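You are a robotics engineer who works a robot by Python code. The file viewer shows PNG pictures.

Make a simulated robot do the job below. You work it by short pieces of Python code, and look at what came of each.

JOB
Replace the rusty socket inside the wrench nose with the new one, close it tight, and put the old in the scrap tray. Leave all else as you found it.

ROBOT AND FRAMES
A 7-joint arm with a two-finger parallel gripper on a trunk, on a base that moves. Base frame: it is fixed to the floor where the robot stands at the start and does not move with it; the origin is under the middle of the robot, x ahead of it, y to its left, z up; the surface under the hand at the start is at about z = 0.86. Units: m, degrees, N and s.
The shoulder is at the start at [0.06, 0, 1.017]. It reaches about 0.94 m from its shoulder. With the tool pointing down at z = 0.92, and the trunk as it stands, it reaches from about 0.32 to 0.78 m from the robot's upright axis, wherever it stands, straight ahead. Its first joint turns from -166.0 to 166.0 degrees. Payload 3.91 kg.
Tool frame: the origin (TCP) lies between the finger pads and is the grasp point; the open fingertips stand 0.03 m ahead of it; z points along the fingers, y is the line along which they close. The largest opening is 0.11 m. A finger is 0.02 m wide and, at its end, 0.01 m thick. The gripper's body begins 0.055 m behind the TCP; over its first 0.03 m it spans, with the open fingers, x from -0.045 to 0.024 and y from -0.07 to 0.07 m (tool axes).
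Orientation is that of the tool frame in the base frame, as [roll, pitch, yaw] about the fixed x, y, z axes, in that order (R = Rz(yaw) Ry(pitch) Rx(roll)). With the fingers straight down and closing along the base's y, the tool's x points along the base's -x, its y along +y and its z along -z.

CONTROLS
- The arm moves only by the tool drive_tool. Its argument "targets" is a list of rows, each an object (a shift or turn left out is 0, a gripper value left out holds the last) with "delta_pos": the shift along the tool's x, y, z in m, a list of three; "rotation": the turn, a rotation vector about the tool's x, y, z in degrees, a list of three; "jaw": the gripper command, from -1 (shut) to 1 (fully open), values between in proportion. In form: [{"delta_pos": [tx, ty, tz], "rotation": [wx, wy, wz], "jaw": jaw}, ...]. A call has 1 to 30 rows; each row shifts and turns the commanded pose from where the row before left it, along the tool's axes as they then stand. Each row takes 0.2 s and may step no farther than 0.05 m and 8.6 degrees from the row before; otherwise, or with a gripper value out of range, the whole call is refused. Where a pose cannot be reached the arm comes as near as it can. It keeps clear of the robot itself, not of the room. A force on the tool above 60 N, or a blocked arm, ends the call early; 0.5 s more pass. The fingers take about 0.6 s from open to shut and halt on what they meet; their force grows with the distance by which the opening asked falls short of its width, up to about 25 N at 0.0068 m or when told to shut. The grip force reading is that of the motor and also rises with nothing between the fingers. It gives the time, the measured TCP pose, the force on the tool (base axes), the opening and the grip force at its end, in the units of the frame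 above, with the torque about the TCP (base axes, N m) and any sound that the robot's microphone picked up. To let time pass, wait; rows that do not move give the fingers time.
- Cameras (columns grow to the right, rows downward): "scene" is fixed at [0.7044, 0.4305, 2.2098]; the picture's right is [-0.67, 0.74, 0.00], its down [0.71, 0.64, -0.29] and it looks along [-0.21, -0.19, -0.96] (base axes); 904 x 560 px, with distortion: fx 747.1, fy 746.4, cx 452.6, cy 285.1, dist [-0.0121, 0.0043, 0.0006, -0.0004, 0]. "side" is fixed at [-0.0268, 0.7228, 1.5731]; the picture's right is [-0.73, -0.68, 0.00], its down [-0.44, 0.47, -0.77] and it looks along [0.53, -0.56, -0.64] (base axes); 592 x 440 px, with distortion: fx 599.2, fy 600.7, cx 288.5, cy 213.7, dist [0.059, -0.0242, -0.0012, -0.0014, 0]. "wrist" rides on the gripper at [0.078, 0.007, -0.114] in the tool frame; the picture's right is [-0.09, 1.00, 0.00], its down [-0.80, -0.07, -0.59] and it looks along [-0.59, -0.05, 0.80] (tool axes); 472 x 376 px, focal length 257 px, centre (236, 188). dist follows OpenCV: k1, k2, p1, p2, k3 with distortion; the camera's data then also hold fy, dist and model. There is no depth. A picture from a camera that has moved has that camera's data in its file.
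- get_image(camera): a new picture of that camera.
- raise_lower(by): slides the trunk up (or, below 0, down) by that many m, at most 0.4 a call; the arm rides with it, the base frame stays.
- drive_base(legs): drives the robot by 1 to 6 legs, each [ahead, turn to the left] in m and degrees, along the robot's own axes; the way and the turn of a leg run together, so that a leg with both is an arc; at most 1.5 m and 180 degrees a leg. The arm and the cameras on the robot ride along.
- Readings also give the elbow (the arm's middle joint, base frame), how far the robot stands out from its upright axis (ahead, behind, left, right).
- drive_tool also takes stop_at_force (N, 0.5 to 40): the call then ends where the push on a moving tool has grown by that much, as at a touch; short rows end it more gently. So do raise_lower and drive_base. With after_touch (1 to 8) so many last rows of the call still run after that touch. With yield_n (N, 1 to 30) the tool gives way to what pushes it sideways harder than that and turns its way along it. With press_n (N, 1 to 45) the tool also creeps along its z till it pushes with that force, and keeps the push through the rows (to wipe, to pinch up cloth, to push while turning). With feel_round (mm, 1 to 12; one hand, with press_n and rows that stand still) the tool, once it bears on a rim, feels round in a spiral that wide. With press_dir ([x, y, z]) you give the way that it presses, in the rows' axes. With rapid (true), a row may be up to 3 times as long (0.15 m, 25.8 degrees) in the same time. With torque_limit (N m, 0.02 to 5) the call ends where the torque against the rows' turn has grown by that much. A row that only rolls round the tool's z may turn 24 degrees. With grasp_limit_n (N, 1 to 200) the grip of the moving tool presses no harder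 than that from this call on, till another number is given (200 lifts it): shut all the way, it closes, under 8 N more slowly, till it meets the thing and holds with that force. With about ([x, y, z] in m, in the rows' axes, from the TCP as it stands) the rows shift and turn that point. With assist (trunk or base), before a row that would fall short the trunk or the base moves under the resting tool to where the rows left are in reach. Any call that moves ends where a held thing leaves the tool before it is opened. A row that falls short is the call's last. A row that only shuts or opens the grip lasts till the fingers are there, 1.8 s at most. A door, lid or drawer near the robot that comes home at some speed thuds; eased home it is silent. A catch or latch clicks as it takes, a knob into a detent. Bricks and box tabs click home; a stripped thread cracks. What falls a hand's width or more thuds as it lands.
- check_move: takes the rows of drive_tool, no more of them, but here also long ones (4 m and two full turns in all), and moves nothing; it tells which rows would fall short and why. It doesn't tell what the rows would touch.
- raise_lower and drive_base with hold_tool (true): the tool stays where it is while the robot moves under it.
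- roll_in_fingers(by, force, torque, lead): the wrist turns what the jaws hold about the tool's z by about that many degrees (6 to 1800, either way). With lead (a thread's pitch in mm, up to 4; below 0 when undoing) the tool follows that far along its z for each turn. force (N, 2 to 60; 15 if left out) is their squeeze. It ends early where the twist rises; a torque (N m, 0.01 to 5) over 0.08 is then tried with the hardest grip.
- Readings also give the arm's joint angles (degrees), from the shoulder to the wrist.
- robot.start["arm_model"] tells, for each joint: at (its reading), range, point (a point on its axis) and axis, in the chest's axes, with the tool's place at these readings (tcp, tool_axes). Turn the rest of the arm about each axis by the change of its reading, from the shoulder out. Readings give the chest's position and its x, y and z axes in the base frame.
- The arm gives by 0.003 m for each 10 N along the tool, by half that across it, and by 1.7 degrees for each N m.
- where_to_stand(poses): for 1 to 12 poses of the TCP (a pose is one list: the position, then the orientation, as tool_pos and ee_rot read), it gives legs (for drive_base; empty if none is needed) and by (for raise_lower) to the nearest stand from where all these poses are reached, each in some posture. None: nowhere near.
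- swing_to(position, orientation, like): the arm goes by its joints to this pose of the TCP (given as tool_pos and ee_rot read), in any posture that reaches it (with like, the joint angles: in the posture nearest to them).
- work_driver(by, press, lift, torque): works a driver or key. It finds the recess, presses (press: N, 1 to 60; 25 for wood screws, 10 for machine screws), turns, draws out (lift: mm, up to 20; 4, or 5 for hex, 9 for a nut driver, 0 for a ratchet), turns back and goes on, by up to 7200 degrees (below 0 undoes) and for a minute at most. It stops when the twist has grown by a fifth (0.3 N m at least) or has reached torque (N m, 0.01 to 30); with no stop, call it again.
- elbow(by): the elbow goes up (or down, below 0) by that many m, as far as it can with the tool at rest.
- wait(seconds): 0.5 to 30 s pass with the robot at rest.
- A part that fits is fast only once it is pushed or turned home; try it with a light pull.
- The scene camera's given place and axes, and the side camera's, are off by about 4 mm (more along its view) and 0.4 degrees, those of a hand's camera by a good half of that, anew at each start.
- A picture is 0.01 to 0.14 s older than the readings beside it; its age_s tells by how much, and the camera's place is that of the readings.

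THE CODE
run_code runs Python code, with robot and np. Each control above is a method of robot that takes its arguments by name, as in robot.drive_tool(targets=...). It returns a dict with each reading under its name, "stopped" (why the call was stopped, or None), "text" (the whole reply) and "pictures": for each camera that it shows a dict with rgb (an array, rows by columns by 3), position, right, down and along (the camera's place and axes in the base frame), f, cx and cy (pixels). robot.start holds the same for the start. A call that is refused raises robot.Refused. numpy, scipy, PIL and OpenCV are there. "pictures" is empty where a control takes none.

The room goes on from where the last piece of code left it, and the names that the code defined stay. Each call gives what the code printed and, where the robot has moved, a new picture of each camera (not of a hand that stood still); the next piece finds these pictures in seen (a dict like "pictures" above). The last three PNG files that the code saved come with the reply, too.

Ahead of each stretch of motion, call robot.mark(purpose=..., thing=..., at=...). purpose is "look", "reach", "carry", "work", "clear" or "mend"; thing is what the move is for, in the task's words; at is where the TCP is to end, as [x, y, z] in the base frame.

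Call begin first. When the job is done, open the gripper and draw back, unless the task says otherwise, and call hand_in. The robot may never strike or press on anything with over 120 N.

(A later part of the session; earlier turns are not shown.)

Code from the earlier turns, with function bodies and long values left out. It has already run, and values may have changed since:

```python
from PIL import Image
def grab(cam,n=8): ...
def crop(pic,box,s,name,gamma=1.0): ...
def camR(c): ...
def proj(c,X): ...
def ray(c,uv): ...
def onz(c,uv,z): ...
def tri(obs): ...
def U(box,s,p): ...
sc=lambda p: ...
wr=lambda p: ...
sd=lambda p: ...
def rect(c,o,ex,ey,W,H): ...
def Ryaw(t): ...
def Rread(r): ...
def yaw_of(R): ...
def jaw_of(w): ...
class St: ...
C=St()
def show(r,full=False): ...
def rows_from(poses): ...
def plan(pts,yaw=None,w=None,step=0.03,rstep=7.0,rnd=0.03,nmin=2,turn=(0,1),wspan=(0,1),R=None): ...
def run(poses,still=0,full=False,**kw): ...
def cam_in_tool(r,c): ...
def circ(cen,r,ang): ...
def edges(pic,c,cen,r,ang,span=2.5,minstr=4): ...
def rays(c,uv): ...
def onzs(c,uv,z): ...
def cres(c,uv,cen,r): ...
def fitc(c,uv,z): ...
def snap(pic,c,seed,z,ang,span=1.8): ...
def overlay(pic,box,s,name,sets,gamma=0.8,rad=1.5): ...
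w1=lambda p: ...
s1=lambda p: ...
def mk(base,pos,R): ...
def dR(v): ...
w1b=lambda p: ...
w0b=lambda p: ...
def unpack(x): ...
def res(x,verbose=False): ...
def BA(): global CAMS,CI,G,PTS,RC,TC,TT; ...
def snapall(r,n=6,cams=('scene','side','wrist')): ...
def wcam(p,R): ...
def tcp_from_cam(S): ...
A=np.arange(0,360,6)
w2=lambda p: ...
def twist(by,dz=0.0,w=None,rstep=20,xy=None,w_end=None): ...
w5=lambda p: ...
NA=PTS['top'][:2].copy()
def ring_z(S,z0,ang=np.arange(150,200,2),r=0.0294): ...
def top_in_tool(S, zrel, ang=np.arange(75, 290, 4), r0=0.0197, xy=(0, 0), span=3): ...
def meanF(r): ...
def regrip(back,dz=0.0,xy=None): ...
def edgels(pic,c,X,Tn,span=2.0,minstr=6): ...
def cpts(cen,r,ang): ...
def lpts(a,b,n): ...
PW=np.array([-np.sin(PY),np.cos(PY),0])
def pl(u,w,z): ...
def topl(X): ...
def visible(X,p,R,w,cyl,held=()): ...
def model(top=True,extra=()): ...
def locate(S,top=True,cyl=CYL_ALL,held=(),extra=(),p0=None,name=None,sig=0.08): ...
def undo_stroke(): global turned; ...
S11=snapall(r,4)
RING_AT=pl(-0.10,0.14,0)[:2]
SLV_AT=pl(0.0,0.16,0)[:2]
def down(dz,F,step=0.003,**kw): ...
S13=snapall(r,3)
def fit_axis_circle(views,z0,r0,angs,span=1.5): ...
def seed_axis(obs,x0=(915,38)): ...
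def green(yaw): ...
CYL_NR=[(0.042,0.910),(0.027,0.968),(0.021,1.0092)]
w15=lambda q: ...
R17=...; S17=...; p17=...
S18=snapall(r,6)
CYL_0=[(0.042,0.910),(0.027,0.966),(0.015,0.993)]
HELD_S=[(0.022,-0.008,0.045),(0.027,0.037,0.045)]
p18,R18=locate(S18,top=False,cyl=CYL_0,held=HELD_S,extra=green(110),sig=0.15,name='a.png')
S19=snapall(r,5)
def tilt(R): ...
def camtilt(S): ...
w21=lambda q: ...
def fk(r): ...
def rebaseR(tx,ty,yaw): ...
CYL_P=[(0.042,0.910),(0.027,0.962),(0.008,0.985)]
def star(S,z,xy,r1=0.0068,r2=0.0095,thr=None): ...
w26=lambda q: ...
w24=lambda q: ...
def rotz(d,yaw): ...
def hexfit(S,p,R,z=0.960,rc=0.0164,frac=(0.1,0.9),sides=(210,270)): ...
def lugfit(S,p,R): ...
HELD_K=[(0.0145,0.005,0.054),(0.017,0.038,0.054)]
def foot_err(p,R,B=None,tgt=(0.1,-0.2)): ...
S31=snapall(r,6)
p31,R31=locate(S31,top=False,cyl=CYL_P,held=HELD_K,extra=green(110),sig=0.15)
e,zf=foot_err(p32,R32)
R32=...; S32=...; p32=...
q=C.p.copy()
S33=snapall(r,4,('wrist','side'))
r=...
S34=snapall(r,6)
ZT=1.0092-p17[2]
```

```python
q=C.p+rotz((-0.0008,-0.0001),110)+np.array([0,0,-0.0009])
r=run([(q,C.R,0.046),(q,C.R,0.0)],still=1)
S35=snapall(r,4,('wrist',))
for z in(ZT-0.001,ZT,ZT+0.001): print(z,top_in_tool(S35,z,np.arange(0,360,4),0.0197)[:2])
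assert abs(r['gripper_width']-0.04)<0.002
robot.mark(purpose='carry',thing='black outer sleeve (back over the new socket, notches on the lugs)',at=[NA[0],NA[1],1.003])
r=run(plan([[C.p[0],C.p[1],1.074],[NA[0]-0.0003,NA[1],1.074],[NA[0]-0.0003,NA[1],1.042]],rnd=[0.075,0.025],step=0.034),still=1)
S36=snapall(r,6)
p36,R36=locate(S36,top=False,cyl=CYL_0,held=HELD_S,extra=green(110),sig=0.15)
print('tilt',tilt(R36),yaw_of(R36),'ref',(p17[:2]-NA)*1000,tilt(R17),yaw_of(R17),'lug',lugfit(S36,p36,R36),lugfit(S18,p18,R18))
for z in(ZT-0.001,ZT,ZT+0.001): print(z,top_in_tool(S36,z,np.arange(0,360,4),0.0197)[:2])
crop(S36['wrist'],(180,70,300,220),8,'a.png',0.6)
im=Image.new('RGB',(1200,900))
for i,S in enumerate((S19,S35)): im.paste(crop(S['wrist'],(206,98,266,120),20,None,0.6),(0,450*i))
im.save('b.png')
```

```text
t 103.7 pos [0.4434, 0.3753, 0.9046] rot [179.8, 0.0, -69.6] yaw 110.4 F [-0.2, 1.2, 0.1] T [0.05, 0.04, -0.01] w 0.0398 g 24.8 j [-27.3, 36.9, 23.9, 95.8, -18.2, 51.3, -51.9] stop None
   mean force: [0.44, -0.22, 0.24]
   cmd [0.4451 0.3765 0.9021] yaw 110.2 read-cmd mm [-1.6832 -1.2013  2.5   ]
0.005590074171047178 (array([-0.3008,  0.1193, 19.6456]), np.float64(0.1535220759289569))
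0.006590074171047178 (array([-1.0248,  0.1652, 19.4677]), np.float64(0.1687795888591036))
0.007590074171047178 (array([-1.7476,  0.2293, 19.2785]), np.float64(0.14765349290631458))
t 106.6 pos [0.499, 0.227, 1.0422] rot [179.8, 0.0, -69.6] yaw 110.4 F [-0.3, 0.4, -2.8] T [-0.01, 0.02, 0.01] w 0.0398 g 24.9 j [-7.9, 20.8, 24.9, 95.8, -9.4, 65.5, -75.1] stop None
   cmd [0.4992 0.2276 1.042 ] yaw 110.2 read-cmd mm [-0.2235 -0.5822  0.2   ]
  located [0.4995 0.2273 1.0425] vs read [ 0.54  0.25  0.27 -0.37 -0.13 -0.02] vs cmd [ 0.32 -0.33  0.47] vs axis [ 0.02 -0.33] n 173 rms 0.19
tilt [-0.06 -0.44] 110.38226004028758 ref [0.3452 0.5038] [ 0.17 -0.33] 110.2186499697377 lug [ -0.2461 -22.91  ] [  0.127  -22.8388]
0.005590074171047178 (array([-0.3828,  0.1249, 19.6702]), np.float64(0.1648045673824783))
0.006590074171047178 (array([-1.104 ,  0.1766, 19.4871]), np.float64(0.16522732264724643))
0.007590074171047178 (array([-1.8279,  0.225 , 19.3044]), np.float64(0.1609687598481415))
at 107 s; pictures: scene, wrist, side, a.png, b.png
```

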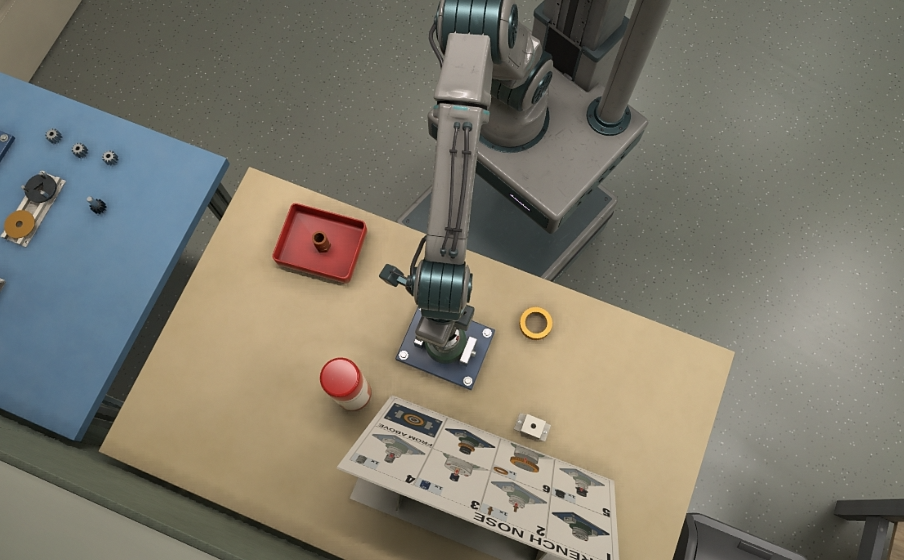

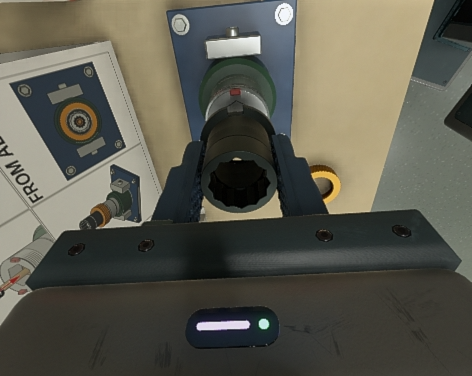

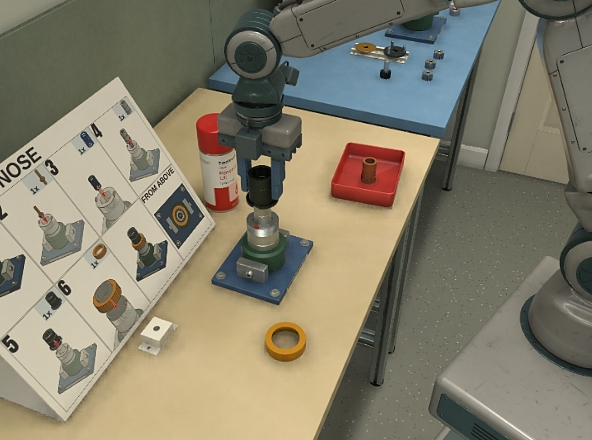

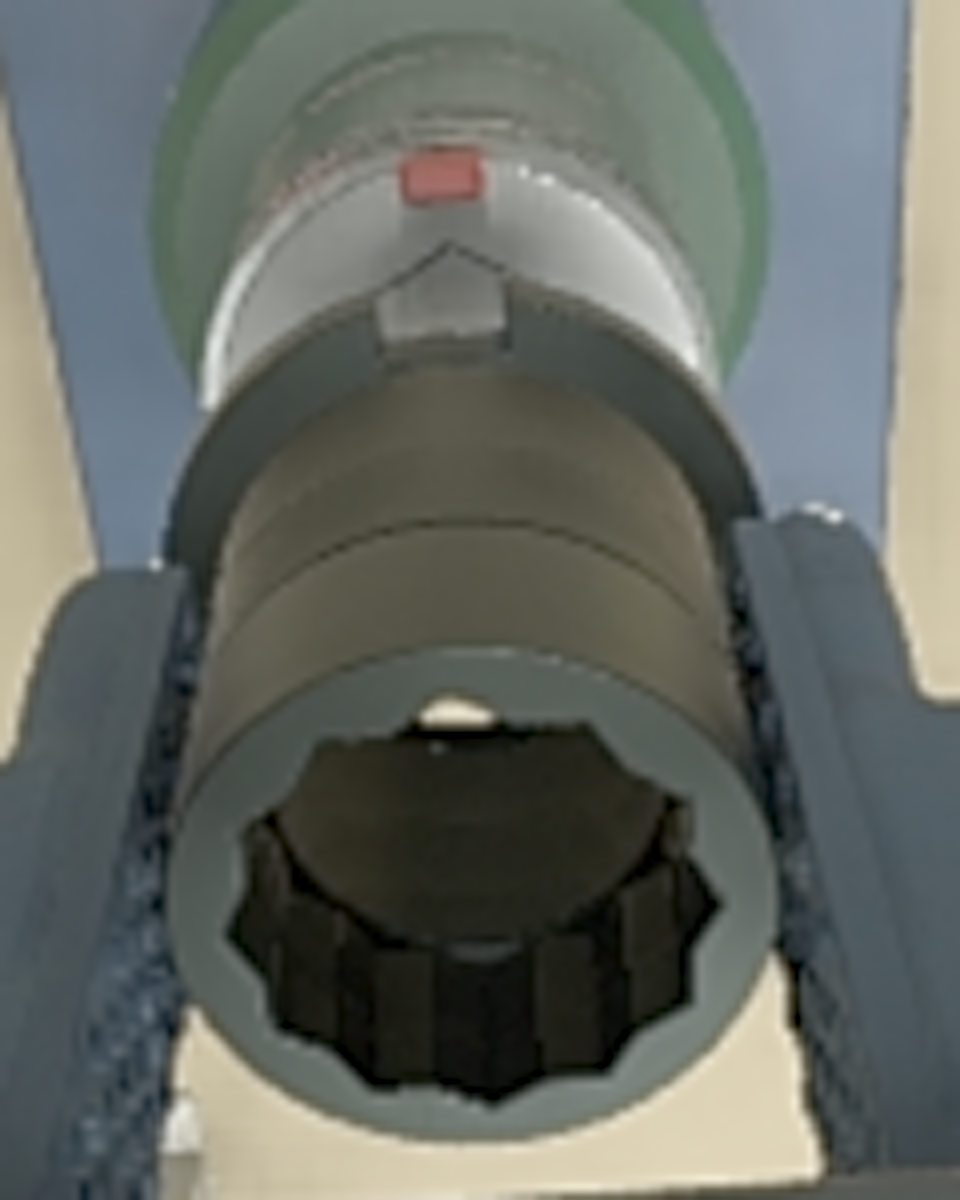

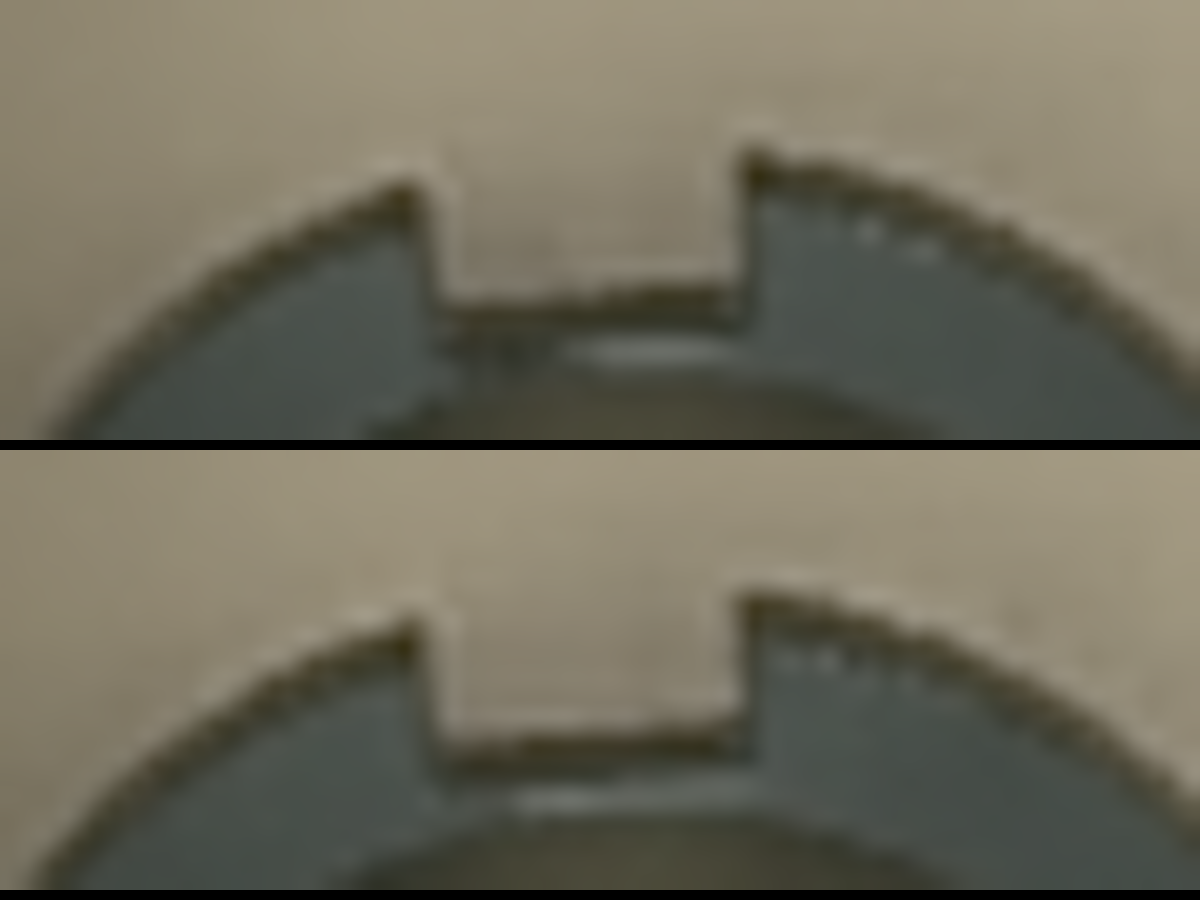

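```python
BS=np.array([0.0009,0.00015,0.0429]); TS=(0.15,-0.25)
print(foot_err(p17,R17,np.array([0.00047,0.00013,0.0426]),TS))
corr=dR([0.15,0,-0.1]); e,zf=foot_err(p36,corr@R36,BS,TS); print(e,zf)
q=C.p-np.r_[e/1000,0]; Rt=corr@C.R
r=run([(q-np.array([0,0,dz]),Rt,None) for dz in(0.002,0.006,0.011,0.018,0.026,zf-0.966)],stop_at_force=5)
S37=snapall(r,6)
p37,R37=locate(S37,top=False,cyl=CYL_0,held=HELD_S,extra=green(110),sig=0.15)
print(tilt(R37),yaw_of(R37),foot_err(p37,R37,BS,TS))
crop(S37['wrist'],(180,70,300,220),8,'a.png',0.6)
crop(S37['side'],(220,140,310,270),9,'b.png',0.7)
```

```text
(array([0.3637, 0.023 ]), np.float64(0.9600137374562155))
[-0.0074 -1.1934] 0.9995723450115811
t 108.5 pos [0.4989, 0.2275, 1.0086] rot [179.8, 0.0, -69.6] yaw 110.4 F [-0.5, -0.4, -2.8] T [0.01, 0.03, 0.02] w 0.0398 g 24.9 j [-8.5, 23.0, 24.4, 98.8, -10.6, 60.6, -73.9] stop None
   cmd [0.4992 0.2288 1.0084] yaw 110.1 read-cmd mm [-0.3309 -1.2756  0.1723]
  located [0.5001 0.2289 1.0076] vs read [ 1.24  1.38 -0.96 -0.29 -0.11 -0.04] vs cmd [ 0.91  0.1  -0.79] vs axis [0.62 1.3 ] n 169 rms 0.18
[-0.07 -0.36] 110.36116584252548 (array([0.5829, 0.3796]), np.float64(0.9647456022337463))
at 109 s; pictures: scene, wrist, side, a.png, b.png
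```

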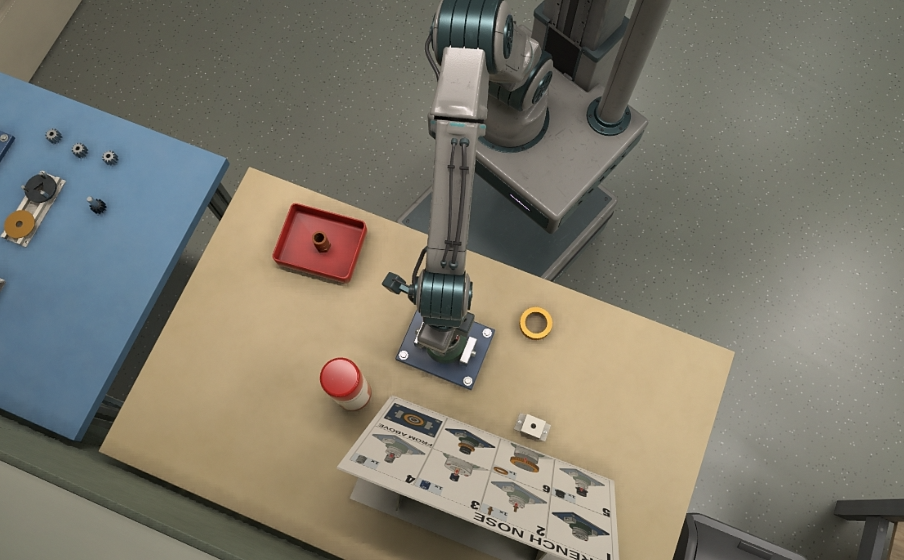

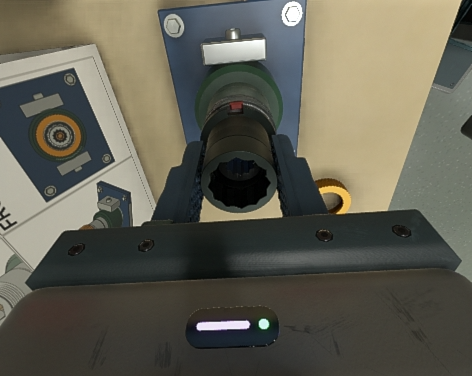

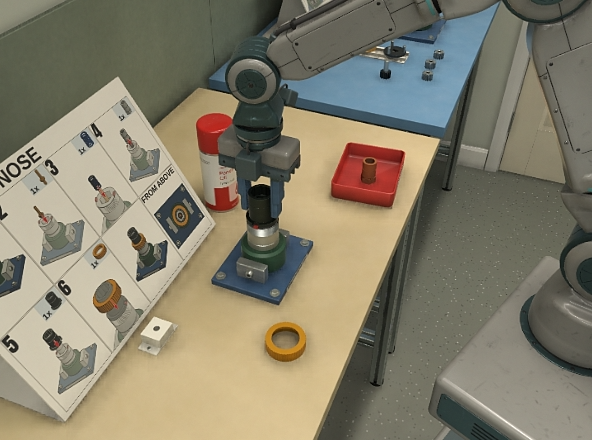

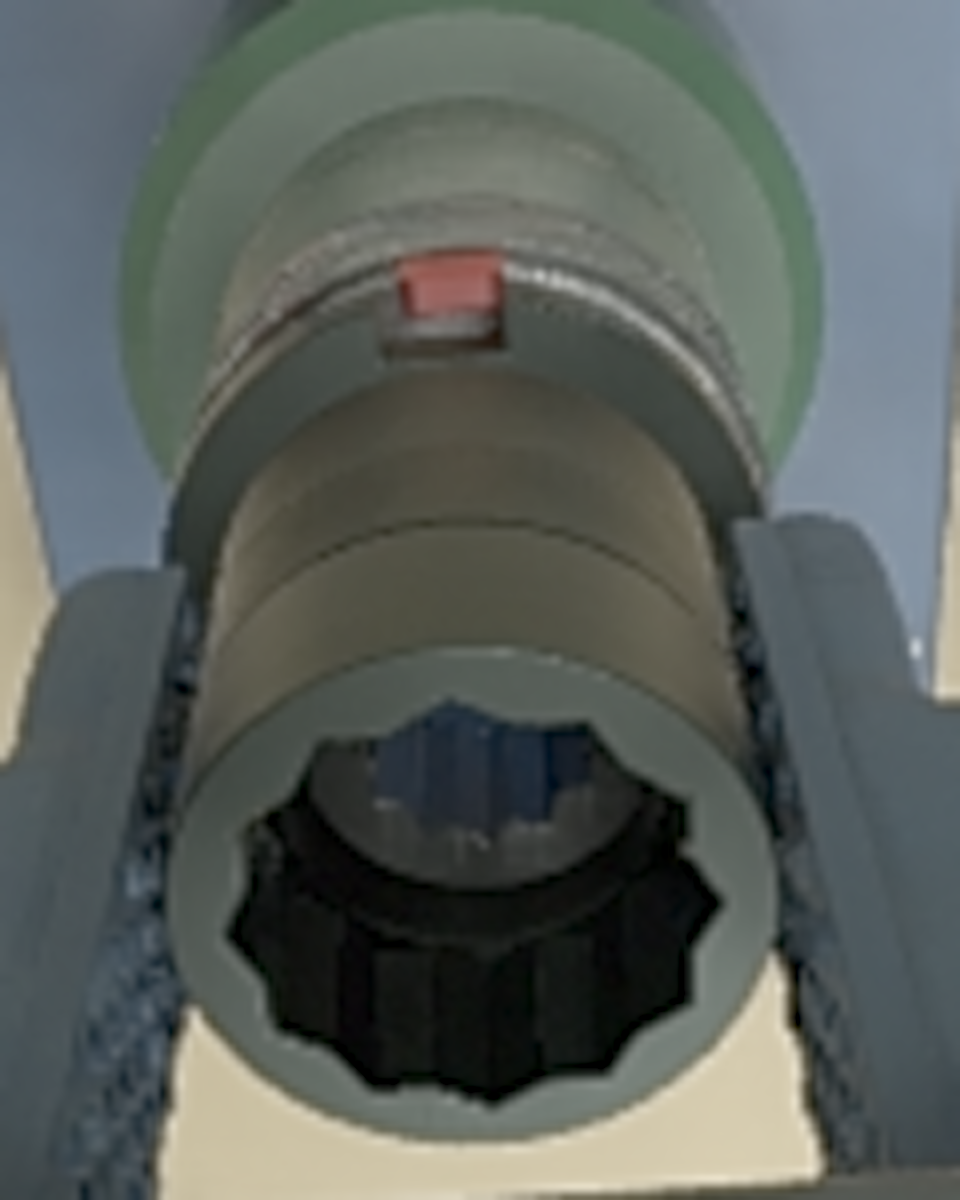

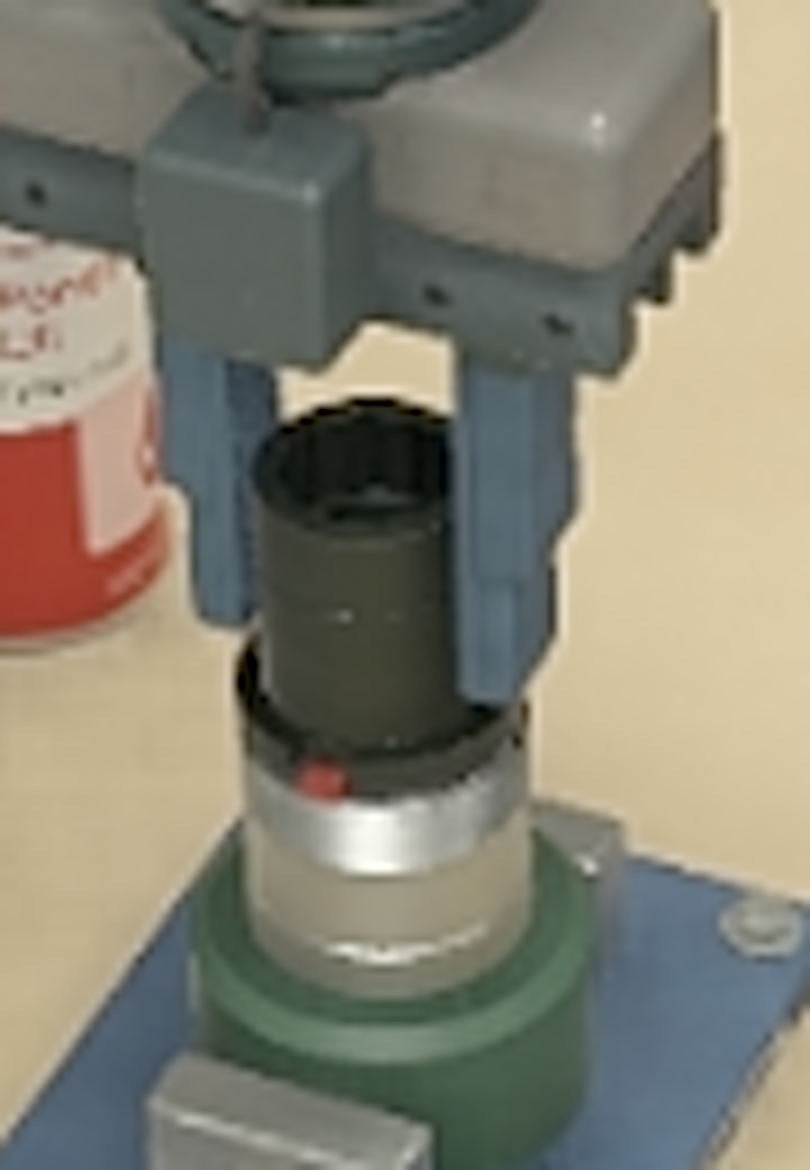

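```python
robot.mark(purpose='work',thing='black outer sleeve (seat it on the lugs)',at=[NA[0],NA[1],1.003])
q=C.p+np.array([-0.0004,-0.00025,0])
r=run([(q-np.array([0,0,dz]),C.R,None) for dz in(0.0003,0.0015,0.003,0.0045,0.006,0.0075,0.009)],stop_at_force=8)
S38=snapall(r,6)
p38,R38=locate(S38,top=False,cyl=CYL_NR,extra=green(110),sig=0.15)
print(tilt(R38),yaw_of(R38),foot_err(p38,R38,BS,TS),'top',p38[2]+0.0063,top_in_tool(S38,0.0063,np.arange(0,360,4),0.0197)[:2])
crop(S38['wrist'],(180,70,300,220),8,'a.png',0.6)
im=Image.new('RGB',(1440,1080))
for i,S in enumerate((S17,S38)): im.paste(crop(S['side'],(232,170,292,260),12,None,0.6),(720*i,0))
im.save('b.png')
```

```text
time: 110.6
tool_pos: [0.4983, 0.2287, 1.0045]
ee_rot: [179.8, 0.0, -69.6]
contact_force: [-0.5, 0.0, -3.0]
torque: [0.0, 0.02, -0.01]
gripper_width: 0.0398
grasp_force: 24.9
joint angles: [-8.6, 23.1, 24.4, 99.3, -10.8, 59.9, -73.7]
elbow: [0.2351, 0.0437, 1.3531]
joints allow a turn about the tool's z of: [310.0, -140.0]
trunk travel left (down, up): [-0.462, 0.148]
robot x, y, heading: [-0.0017, -0.0006, -0.2]
stands out: [0.559, 0.25, 0.285, 0.258]
chest position: [-0.0001, 0.0, 1.0169]
chest axes: [[1.0, 0.0, -0.0001], [0.0, 1.0, -0.0002], [0.0001, 0.0002, 1.0]]
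stopped in row 7: the force on the tool changed by as much as was asked; the commanded pose now lies on the row's line, as far along as the tool got
   cmd [0.4988 0.2285 0.9994] yaw 110.1 read-cmd mm [-0.5309  0.1744  5.0723]
  located [0.4992 0.2289 1.0033] vs read [ 0.89  0.21 -1.18 -0.36 -0.11 -0.01] vs cmd [0.36 0.39 3.89] vs axis [-0.33  1.33] n 171 rms 0.22
[-0.08 -0.43] 110.39271087533915 (array([-0.3675,  0.3621]), np.float64(0.9604277520886995)) top 1.0096200228386518 (array([-0.8556,  0.1509, 19.5223]), np.float64(0.1654252595973591))
at 111 s; pictures: scene, wrist, side, a.png, b.png
```

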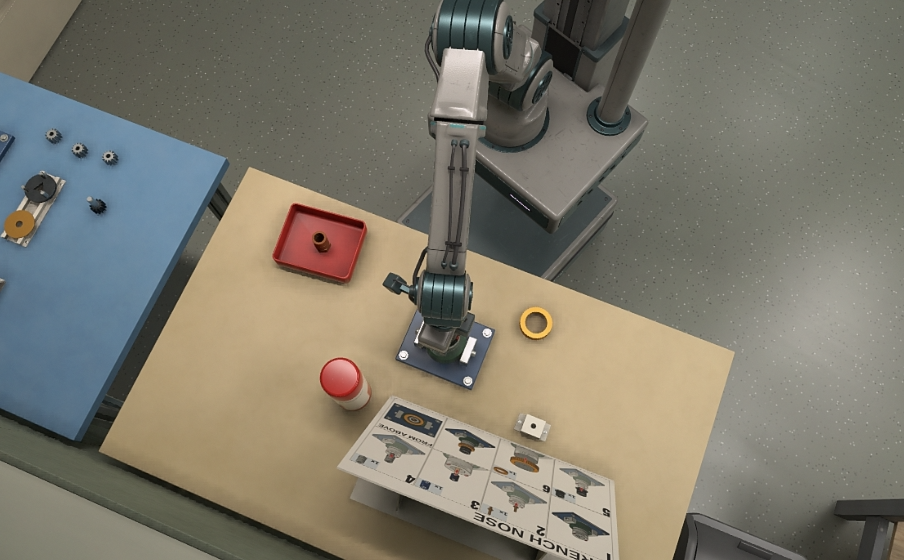

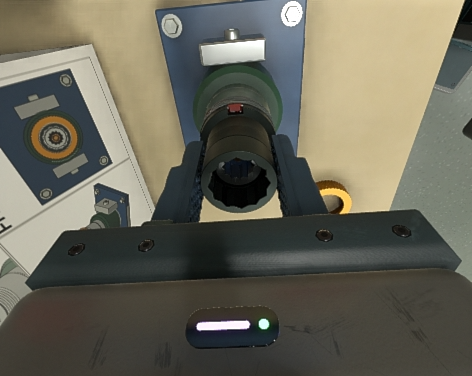

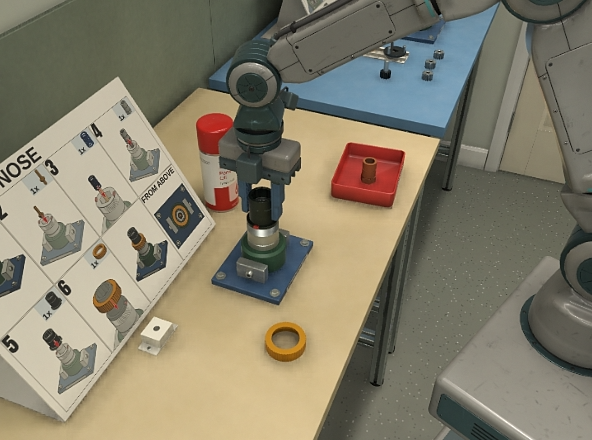

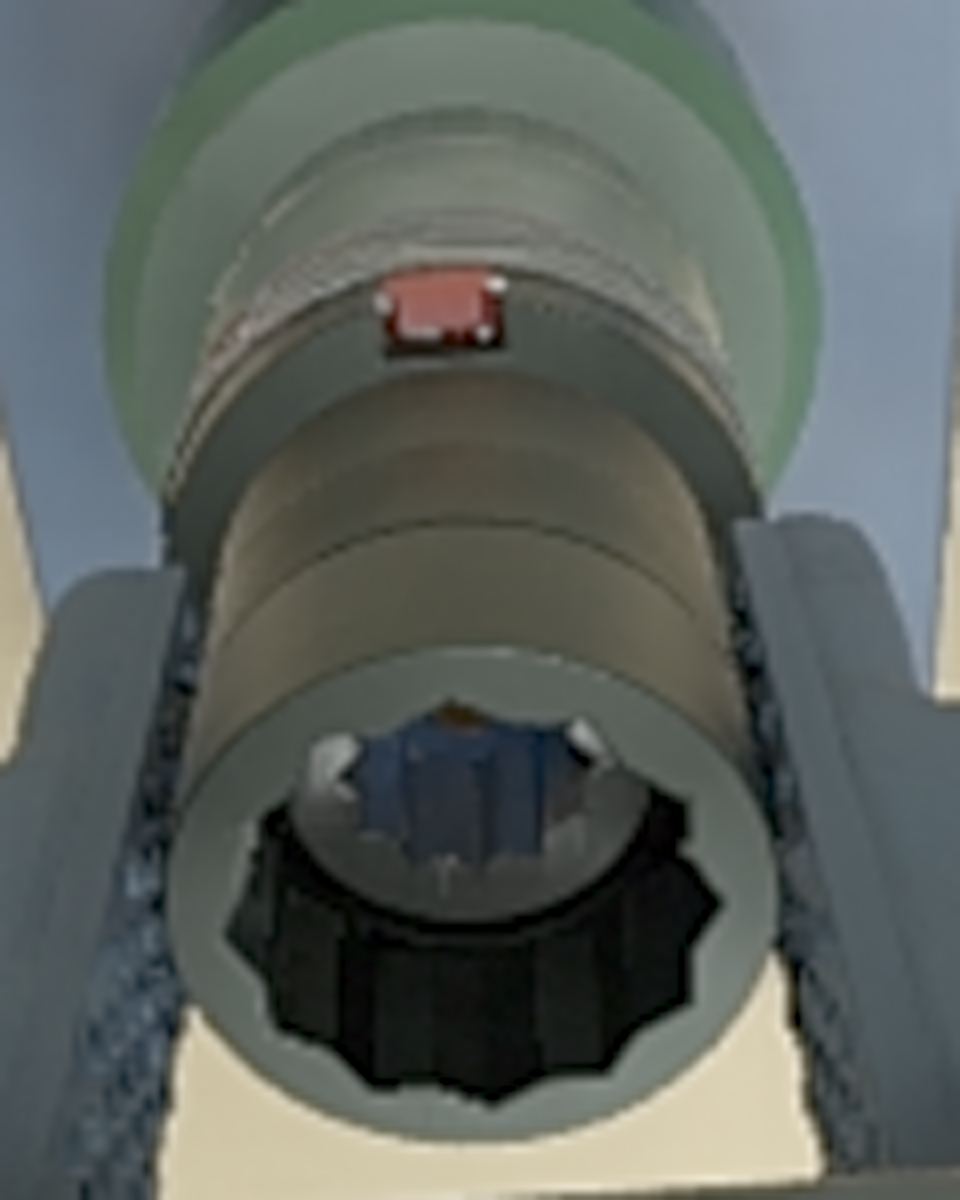

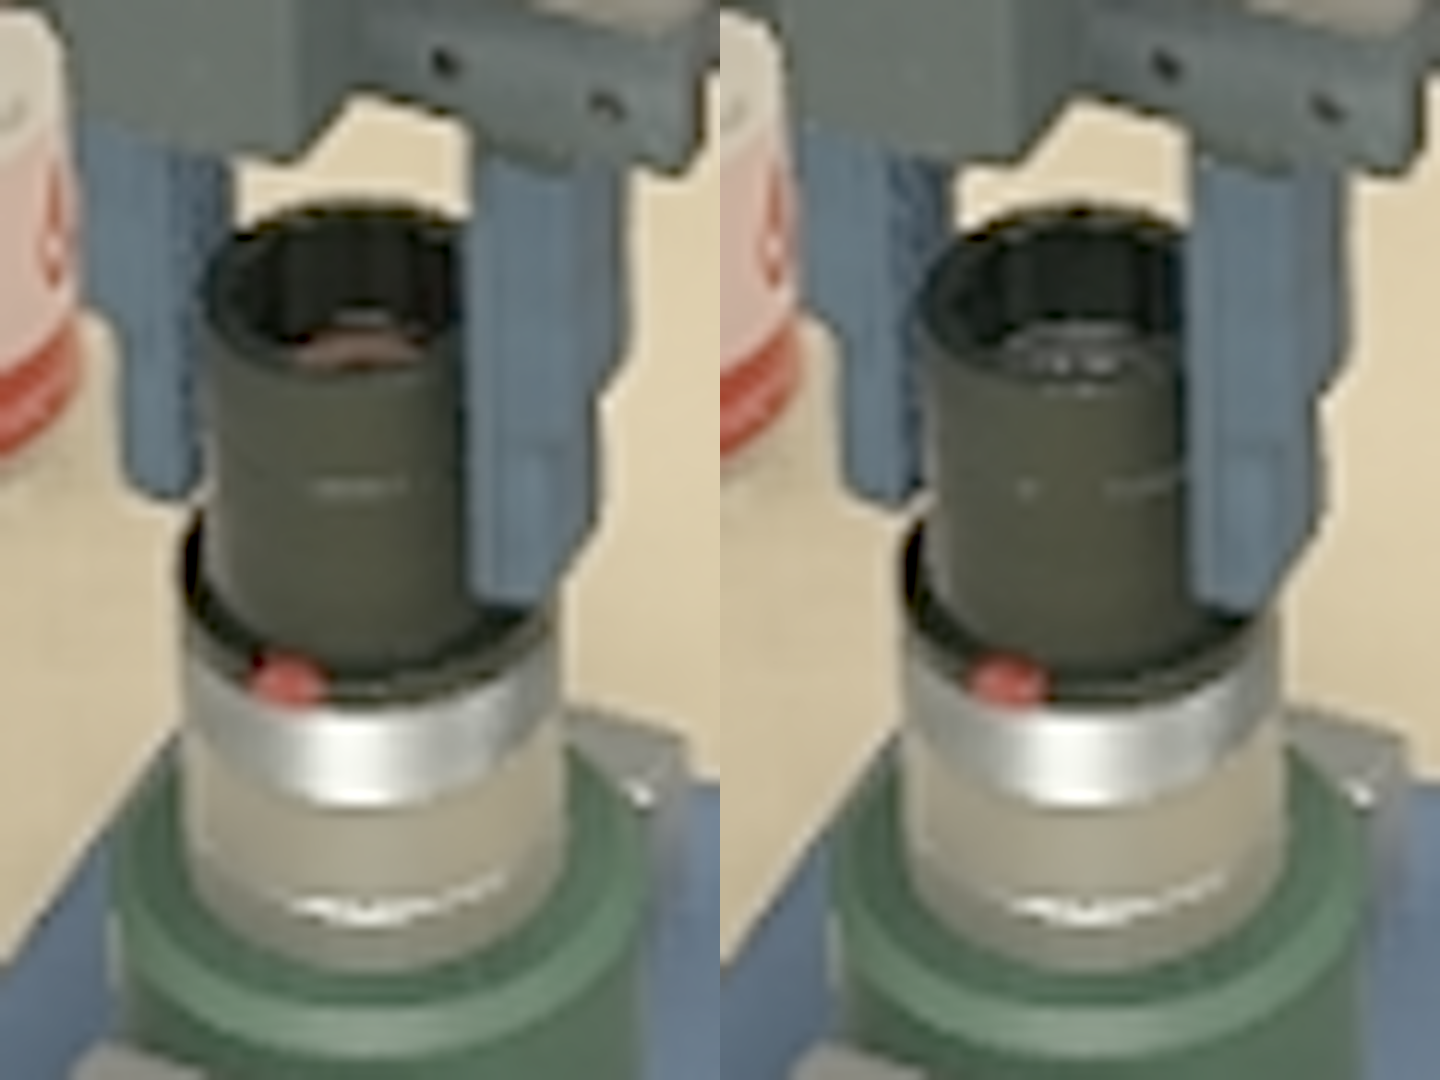

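```python
C.p=np.array([p38[0]-0.0002,p38[1]-0.0003,1.0034]); rebaseR(-0.08,-0.15,110.35)
robot.mark(purpose='clear',thing='black outer sleeve',at=[NA[0],NA[1],1.053])
q=C.p-PW*0.0003-np.array([0,0,0.0008])
r=run([(q,C.R.copy(),None),(q,C.R.copy(),0.058),(q+np.array([0,0,0.008]),C.R.copy(),None),(q+np.array([0,0,0.028]),C.R.copy(),None),(q+np.array([0,0,0.05]),C.R.copy(),None)])
S39=snapall(r,6)
p39,R39=locate(S39,top=False,cyl=CYL_NR,extra=green(110),sig=0.15)
c=wcam(p39,R39); e,pp,sg=snap(S39['wrist'],c,proj(c,circ(*CI['top'],A)),1.0092,A); print('sleeve top',(pp[:2]-NA)*1000,pp[2]); SLV_TOP=(pp[:2]-NA)*1000
robot.mark(purpose='reach',thing='ring nut',at=[RING_AT[0],RING_AT[1],0.893])
r=run(plan([[NA[0],NA[1],1.064],[RING_AT[0]+0.0005,RING_AT[1]+0.0007,1.064],[RING_AT[0]+0.0005,RING_AT[1]+0.0007,0.896]],yaw=110,w=0.074,wspan=(0,0.4),rnd=[0.01,0.075],step=0.035))
S40=snapall(r,6)
def ring_in_tool(S,z):
    o=top_in_tool(S,z,np.r_[np.arange(-65,66,3),np.arange(115,246,3)],0.0296,span=4); i=top_in_tool(S,z,np.arange(100,261,3),0.0207,xy=o[0][:2]/1000,span=1.5)
    return o[0],i[0]
print('ref',ring_in_tool(S11,-0.0158),ring_in_tool(S13,-0.0158))
for z in(-0.018,-0.019,-0.020): print(z,ring_in_tool(S40,z))
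crop(S39['wrist'],(190,60,290,180),10,'a.png',0.6)
crop(S40['scene'],(420,305,475,365),14,'b.png',0.6)
```

```text
t 112.3 pos [0.4989, 0.2281, 1.0532] rot [179.7, 0.4, -69.6] yaw 110.4 F [-0.2, 0.3, 0.1] T [-0.01, -0.02, 0.01] w 0.0577 g 0.1 j [-7.7, 20.5, 25.2, 94.7, -8.8, 67.1, -75.4] stop None
   cmd [0.4991 0.2283 1.0526] yaw 110.4 read-cmd mm [-0.1944 -0.2302  0.6   ]
  located [0.4991 0.2283 1.0528] vs read [ 0.25  0.22 -0.45 -0.22 -0.02  0.01] vs cmd [ 0.06 -0.01  0.15] vs axis [-0.37  0.74] n 209 rms 0.18
sleeve top [-0.3881  0.6252] 0.01972322597742926
t 115.2 pos [0.3569, 0.3269, 0.8967] rot [179.9, 0.1, -70.0] yaw 110.0 F [0.3, 1.1, 1.0] T [0.01, -0.01, -0.02] w 0.0751 g 0.0 j [-25.5, 26.3, 26.8, 116.4, -17.4, 41.0, -46.8] stop None
   cmd [0.3578 0.3251 0.896 ] yaw 110.0 read-cmd mm [-0.8936  1.8157  0.7   ]
ref (array([-0.6235,  0.0564, 29.2543]), array([-0.4991,  0.1354, 20.5422])) (array([-0.6326,  0.1231, 29.3188]), array([-0.843 ,  0.1211, 20.2556]))
-0.018 (array([-1.8586,  0.4138, 30.212 ]), array([-4.2708,  0.5856, 19.9324]))
-0.019 (array([-3.6124,  0.5884, 28.9448]), array([-3.7567,  0.5523, 20.0619]))
-0.02 (array([-3.067 ,  0.5504, 29.1787]), array([-3.1911,  0.5104, 20.2194]))
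at 115 s; pictures: scene, wrist, side, a.png, b.png
```

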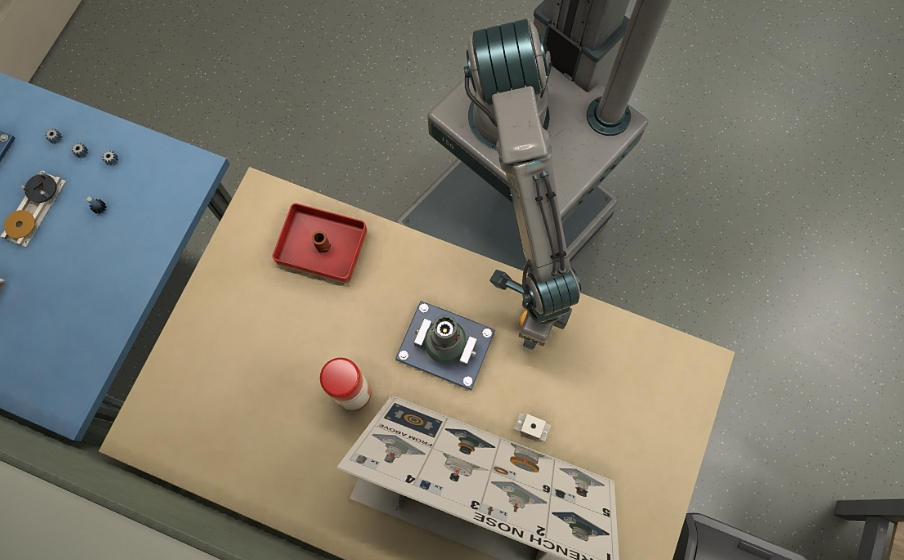

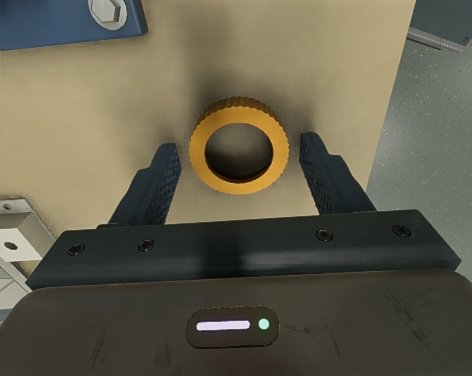

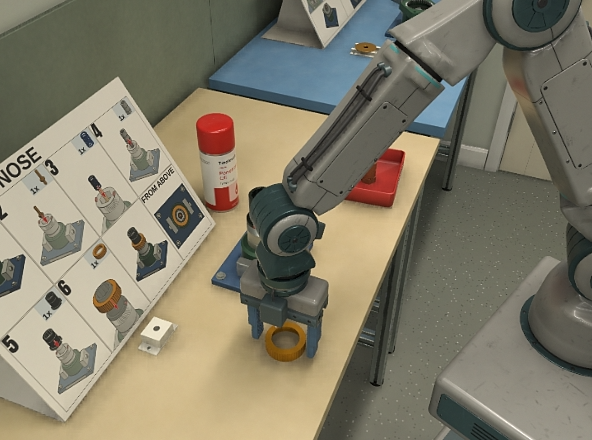

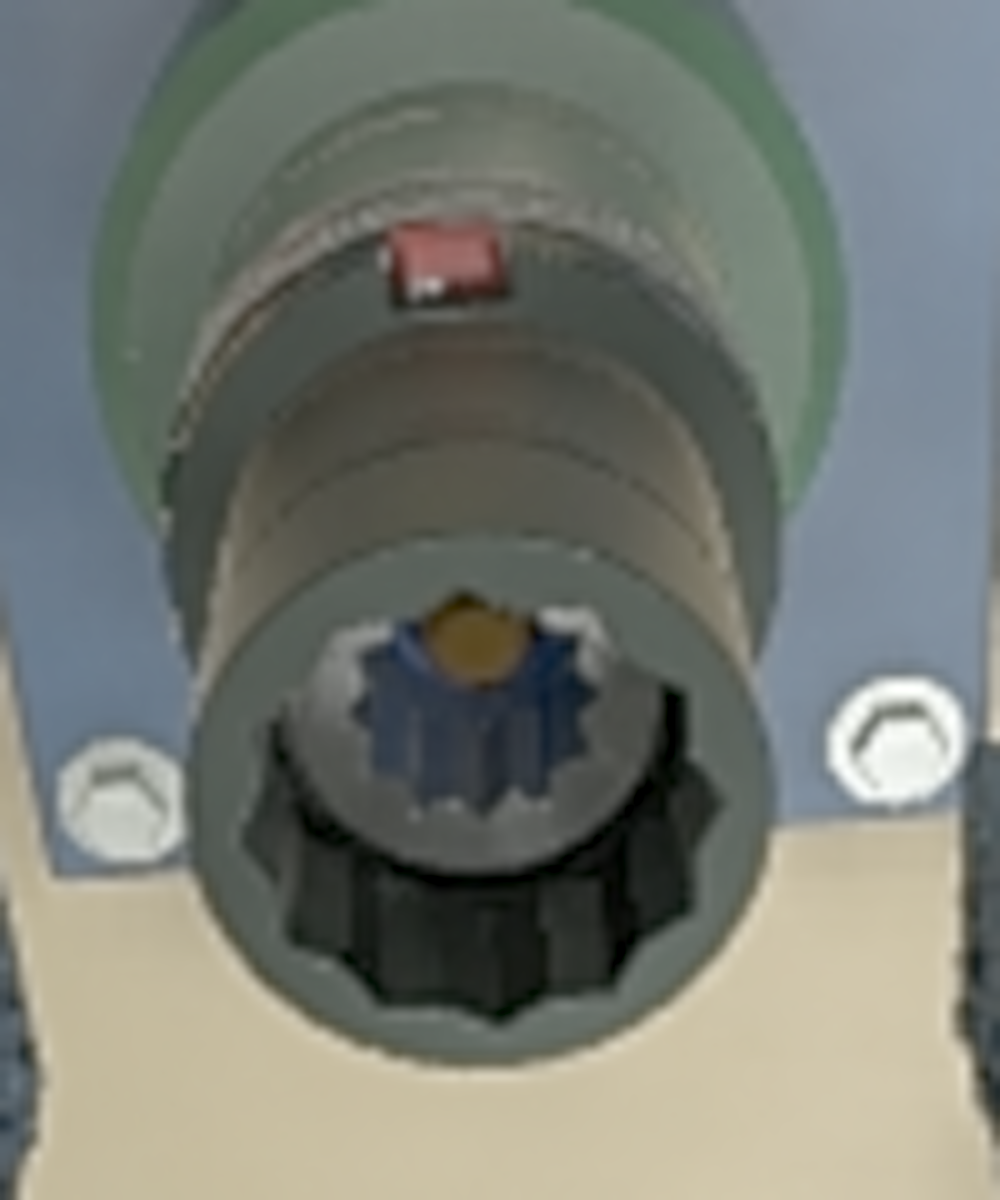

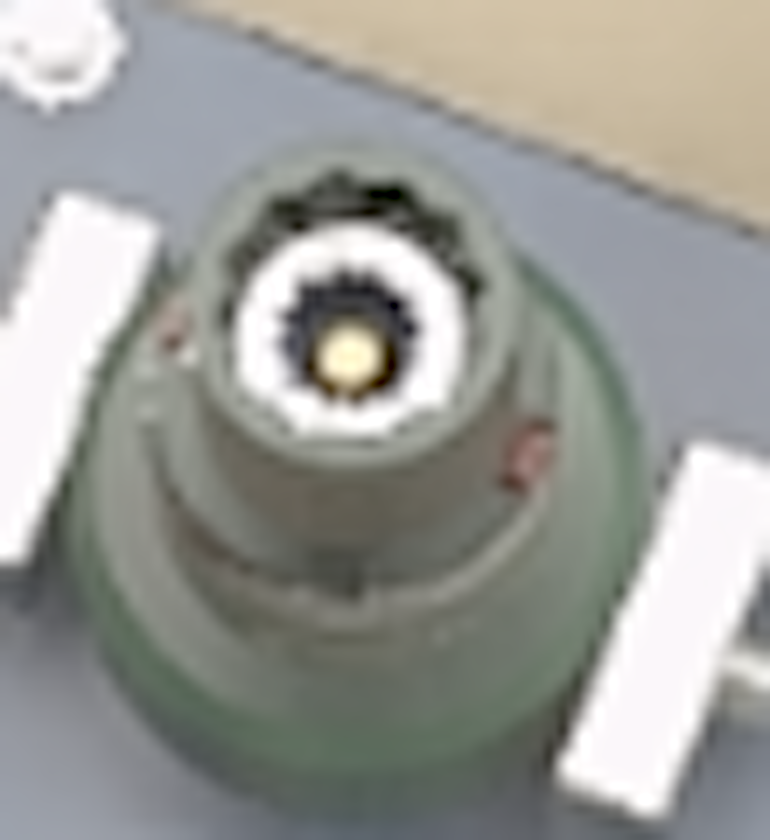

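```python
print(tilt(Rread(r)),camtilt(S40),tilt(fk(r)[1]))
q=C.p+rotz((-0.0026,0.0004),110)+np.array([0,0,-0.0043])
r=run([((C.p+q)/2,C.R,0.068),(q,C.R,0.064),(q,C.R,0.0)],still=1)
S41=snapall(r,4,('wrist',))
for z in(-0.015,-0.016,-0.017): print(z,ring_in_tool(S41,z))
print(tilt(Rread(r)),camtilt(S41),tilt(fk(r)[1]))
assert abs(r['gripper_width']-0.058)<0.002
robot.mark(purpose='carry',thing='ring nut (back over the sleeve onto its thread)',at=[NA[0],NA[1],0.991])
r=run(plan([[C.p[0],C.p[1],1.082],[NA[0]-0.0006,NA[1]+0.0003,1.082],[NA[0]-0.0006,NA[1]+0.0003,1.048]],rnd=[0.075,0.025],step=0.034),still=1)
S42=snapall(r,6)
HELD_R=[(0.032,0.014,0.035)]
p42,R42=locate(S42,top=False,cyl=CYL_NR,held=HELD_R,extra=green(110),sig=0.15)
print('tilt',tilt(R42),tilt(Rread(r)),camtilt(S42),tilt(fk(r)[1]),yaw_of(R42),'lug',lugfit(S42,p42,R42),lugfit(S39,p39,R39))
for z in(-0.015,-0.016,-0.017): print(z,ring_in_tool(S42,z))
crop(S42['wrist'],(170,70,310,220),8,'a.png',0.6)
crop(S42['side'],(220,140,310,270),9,'b.png',0.7)
```

```text
[-0.13  0.06] [-0.07  0.03] [-0.09  0.22]
t 116.6 pos [0.3575, 0.3256, 0.8932] rot [179.9, 0.1, -70.0] yaw 110.0 F [-0.7, -0.7, 0.5] T [-0.02, 0.01, 0.01] w 0.0582 g 25.0 j [-25.4, 26.6, 26.6, 116.8, -17.7, 40.3, -46.8] stop None
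   mean force: [0.14, -0.27, 0.37]
   cmd [0.3583 0.3225 0.8917] yaw 110.0 read-cmd mm [-0.807   3.0957  1.5   ]
-0.015 (array([-1.03  ,  0.1824, 28.9524]), array([-1.139 ,  0.1799, 20.0572]))
-0.016 (array([-0.4293,  0.141 , 29.1779]), array([-0.5417,  0.1313, 20.2105]))
-0.017 (array([ 0.171 ,  0.0923, 29.4055]), array([ 0.0662,  0.0896, 20.3731]))
[-0.13  0.06] [-0.07  0.08] [-0.08  0.25]
t 120.0 pos [0.4988, 0.2279, 1.0492] rot [180.0, 0.1, -70.0] yaw 110.0 F [0.4, 0.1, -0.9] T [0.01, 0.01, -0.02] w 0.0582 g 25.3 j [-7.6, 20.5, 25.4, 95.4, -9.2, 66.2, -74.7] stop None
   cmd [0.4989 0.2279 1.048 ] yaw 110.0 read-cmd mm [-0.1235  0.0178  1.2   ]
  located [0.499  0.2283 1.0477] vs read [ 0.15  0.43 -1.54 -0.37 -0.04  0.01] vs cmd [ 0.03  0.45 -0.34] vs axis [-0.57  0.75] n 166 rms 0.19
tilt [ 0.01 -0.28] [-0.03  0.09] [-0.07  0.1 ] [-0.12  0.2 ] 110.00638782428948 lug [ -0.094  -22.7244] [  0.1223 -23.0465]
-0.015 (array([-1.1587,  0.1041, 28.867 ]), array([-0.9096,  0.2153, 20.1593]))
-0.016 (array([-0.5654,  0.0524, 29.0923]), array([-0.2989,  0.1737, 20.3243]))
-0.017 (array([ 0.0348,  0.0053, 29.3149]), array([ 0.2933,  0.1367, 20.4697]))
at 120 s; pictures: scene, wrist, side, a.png, b.png
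```

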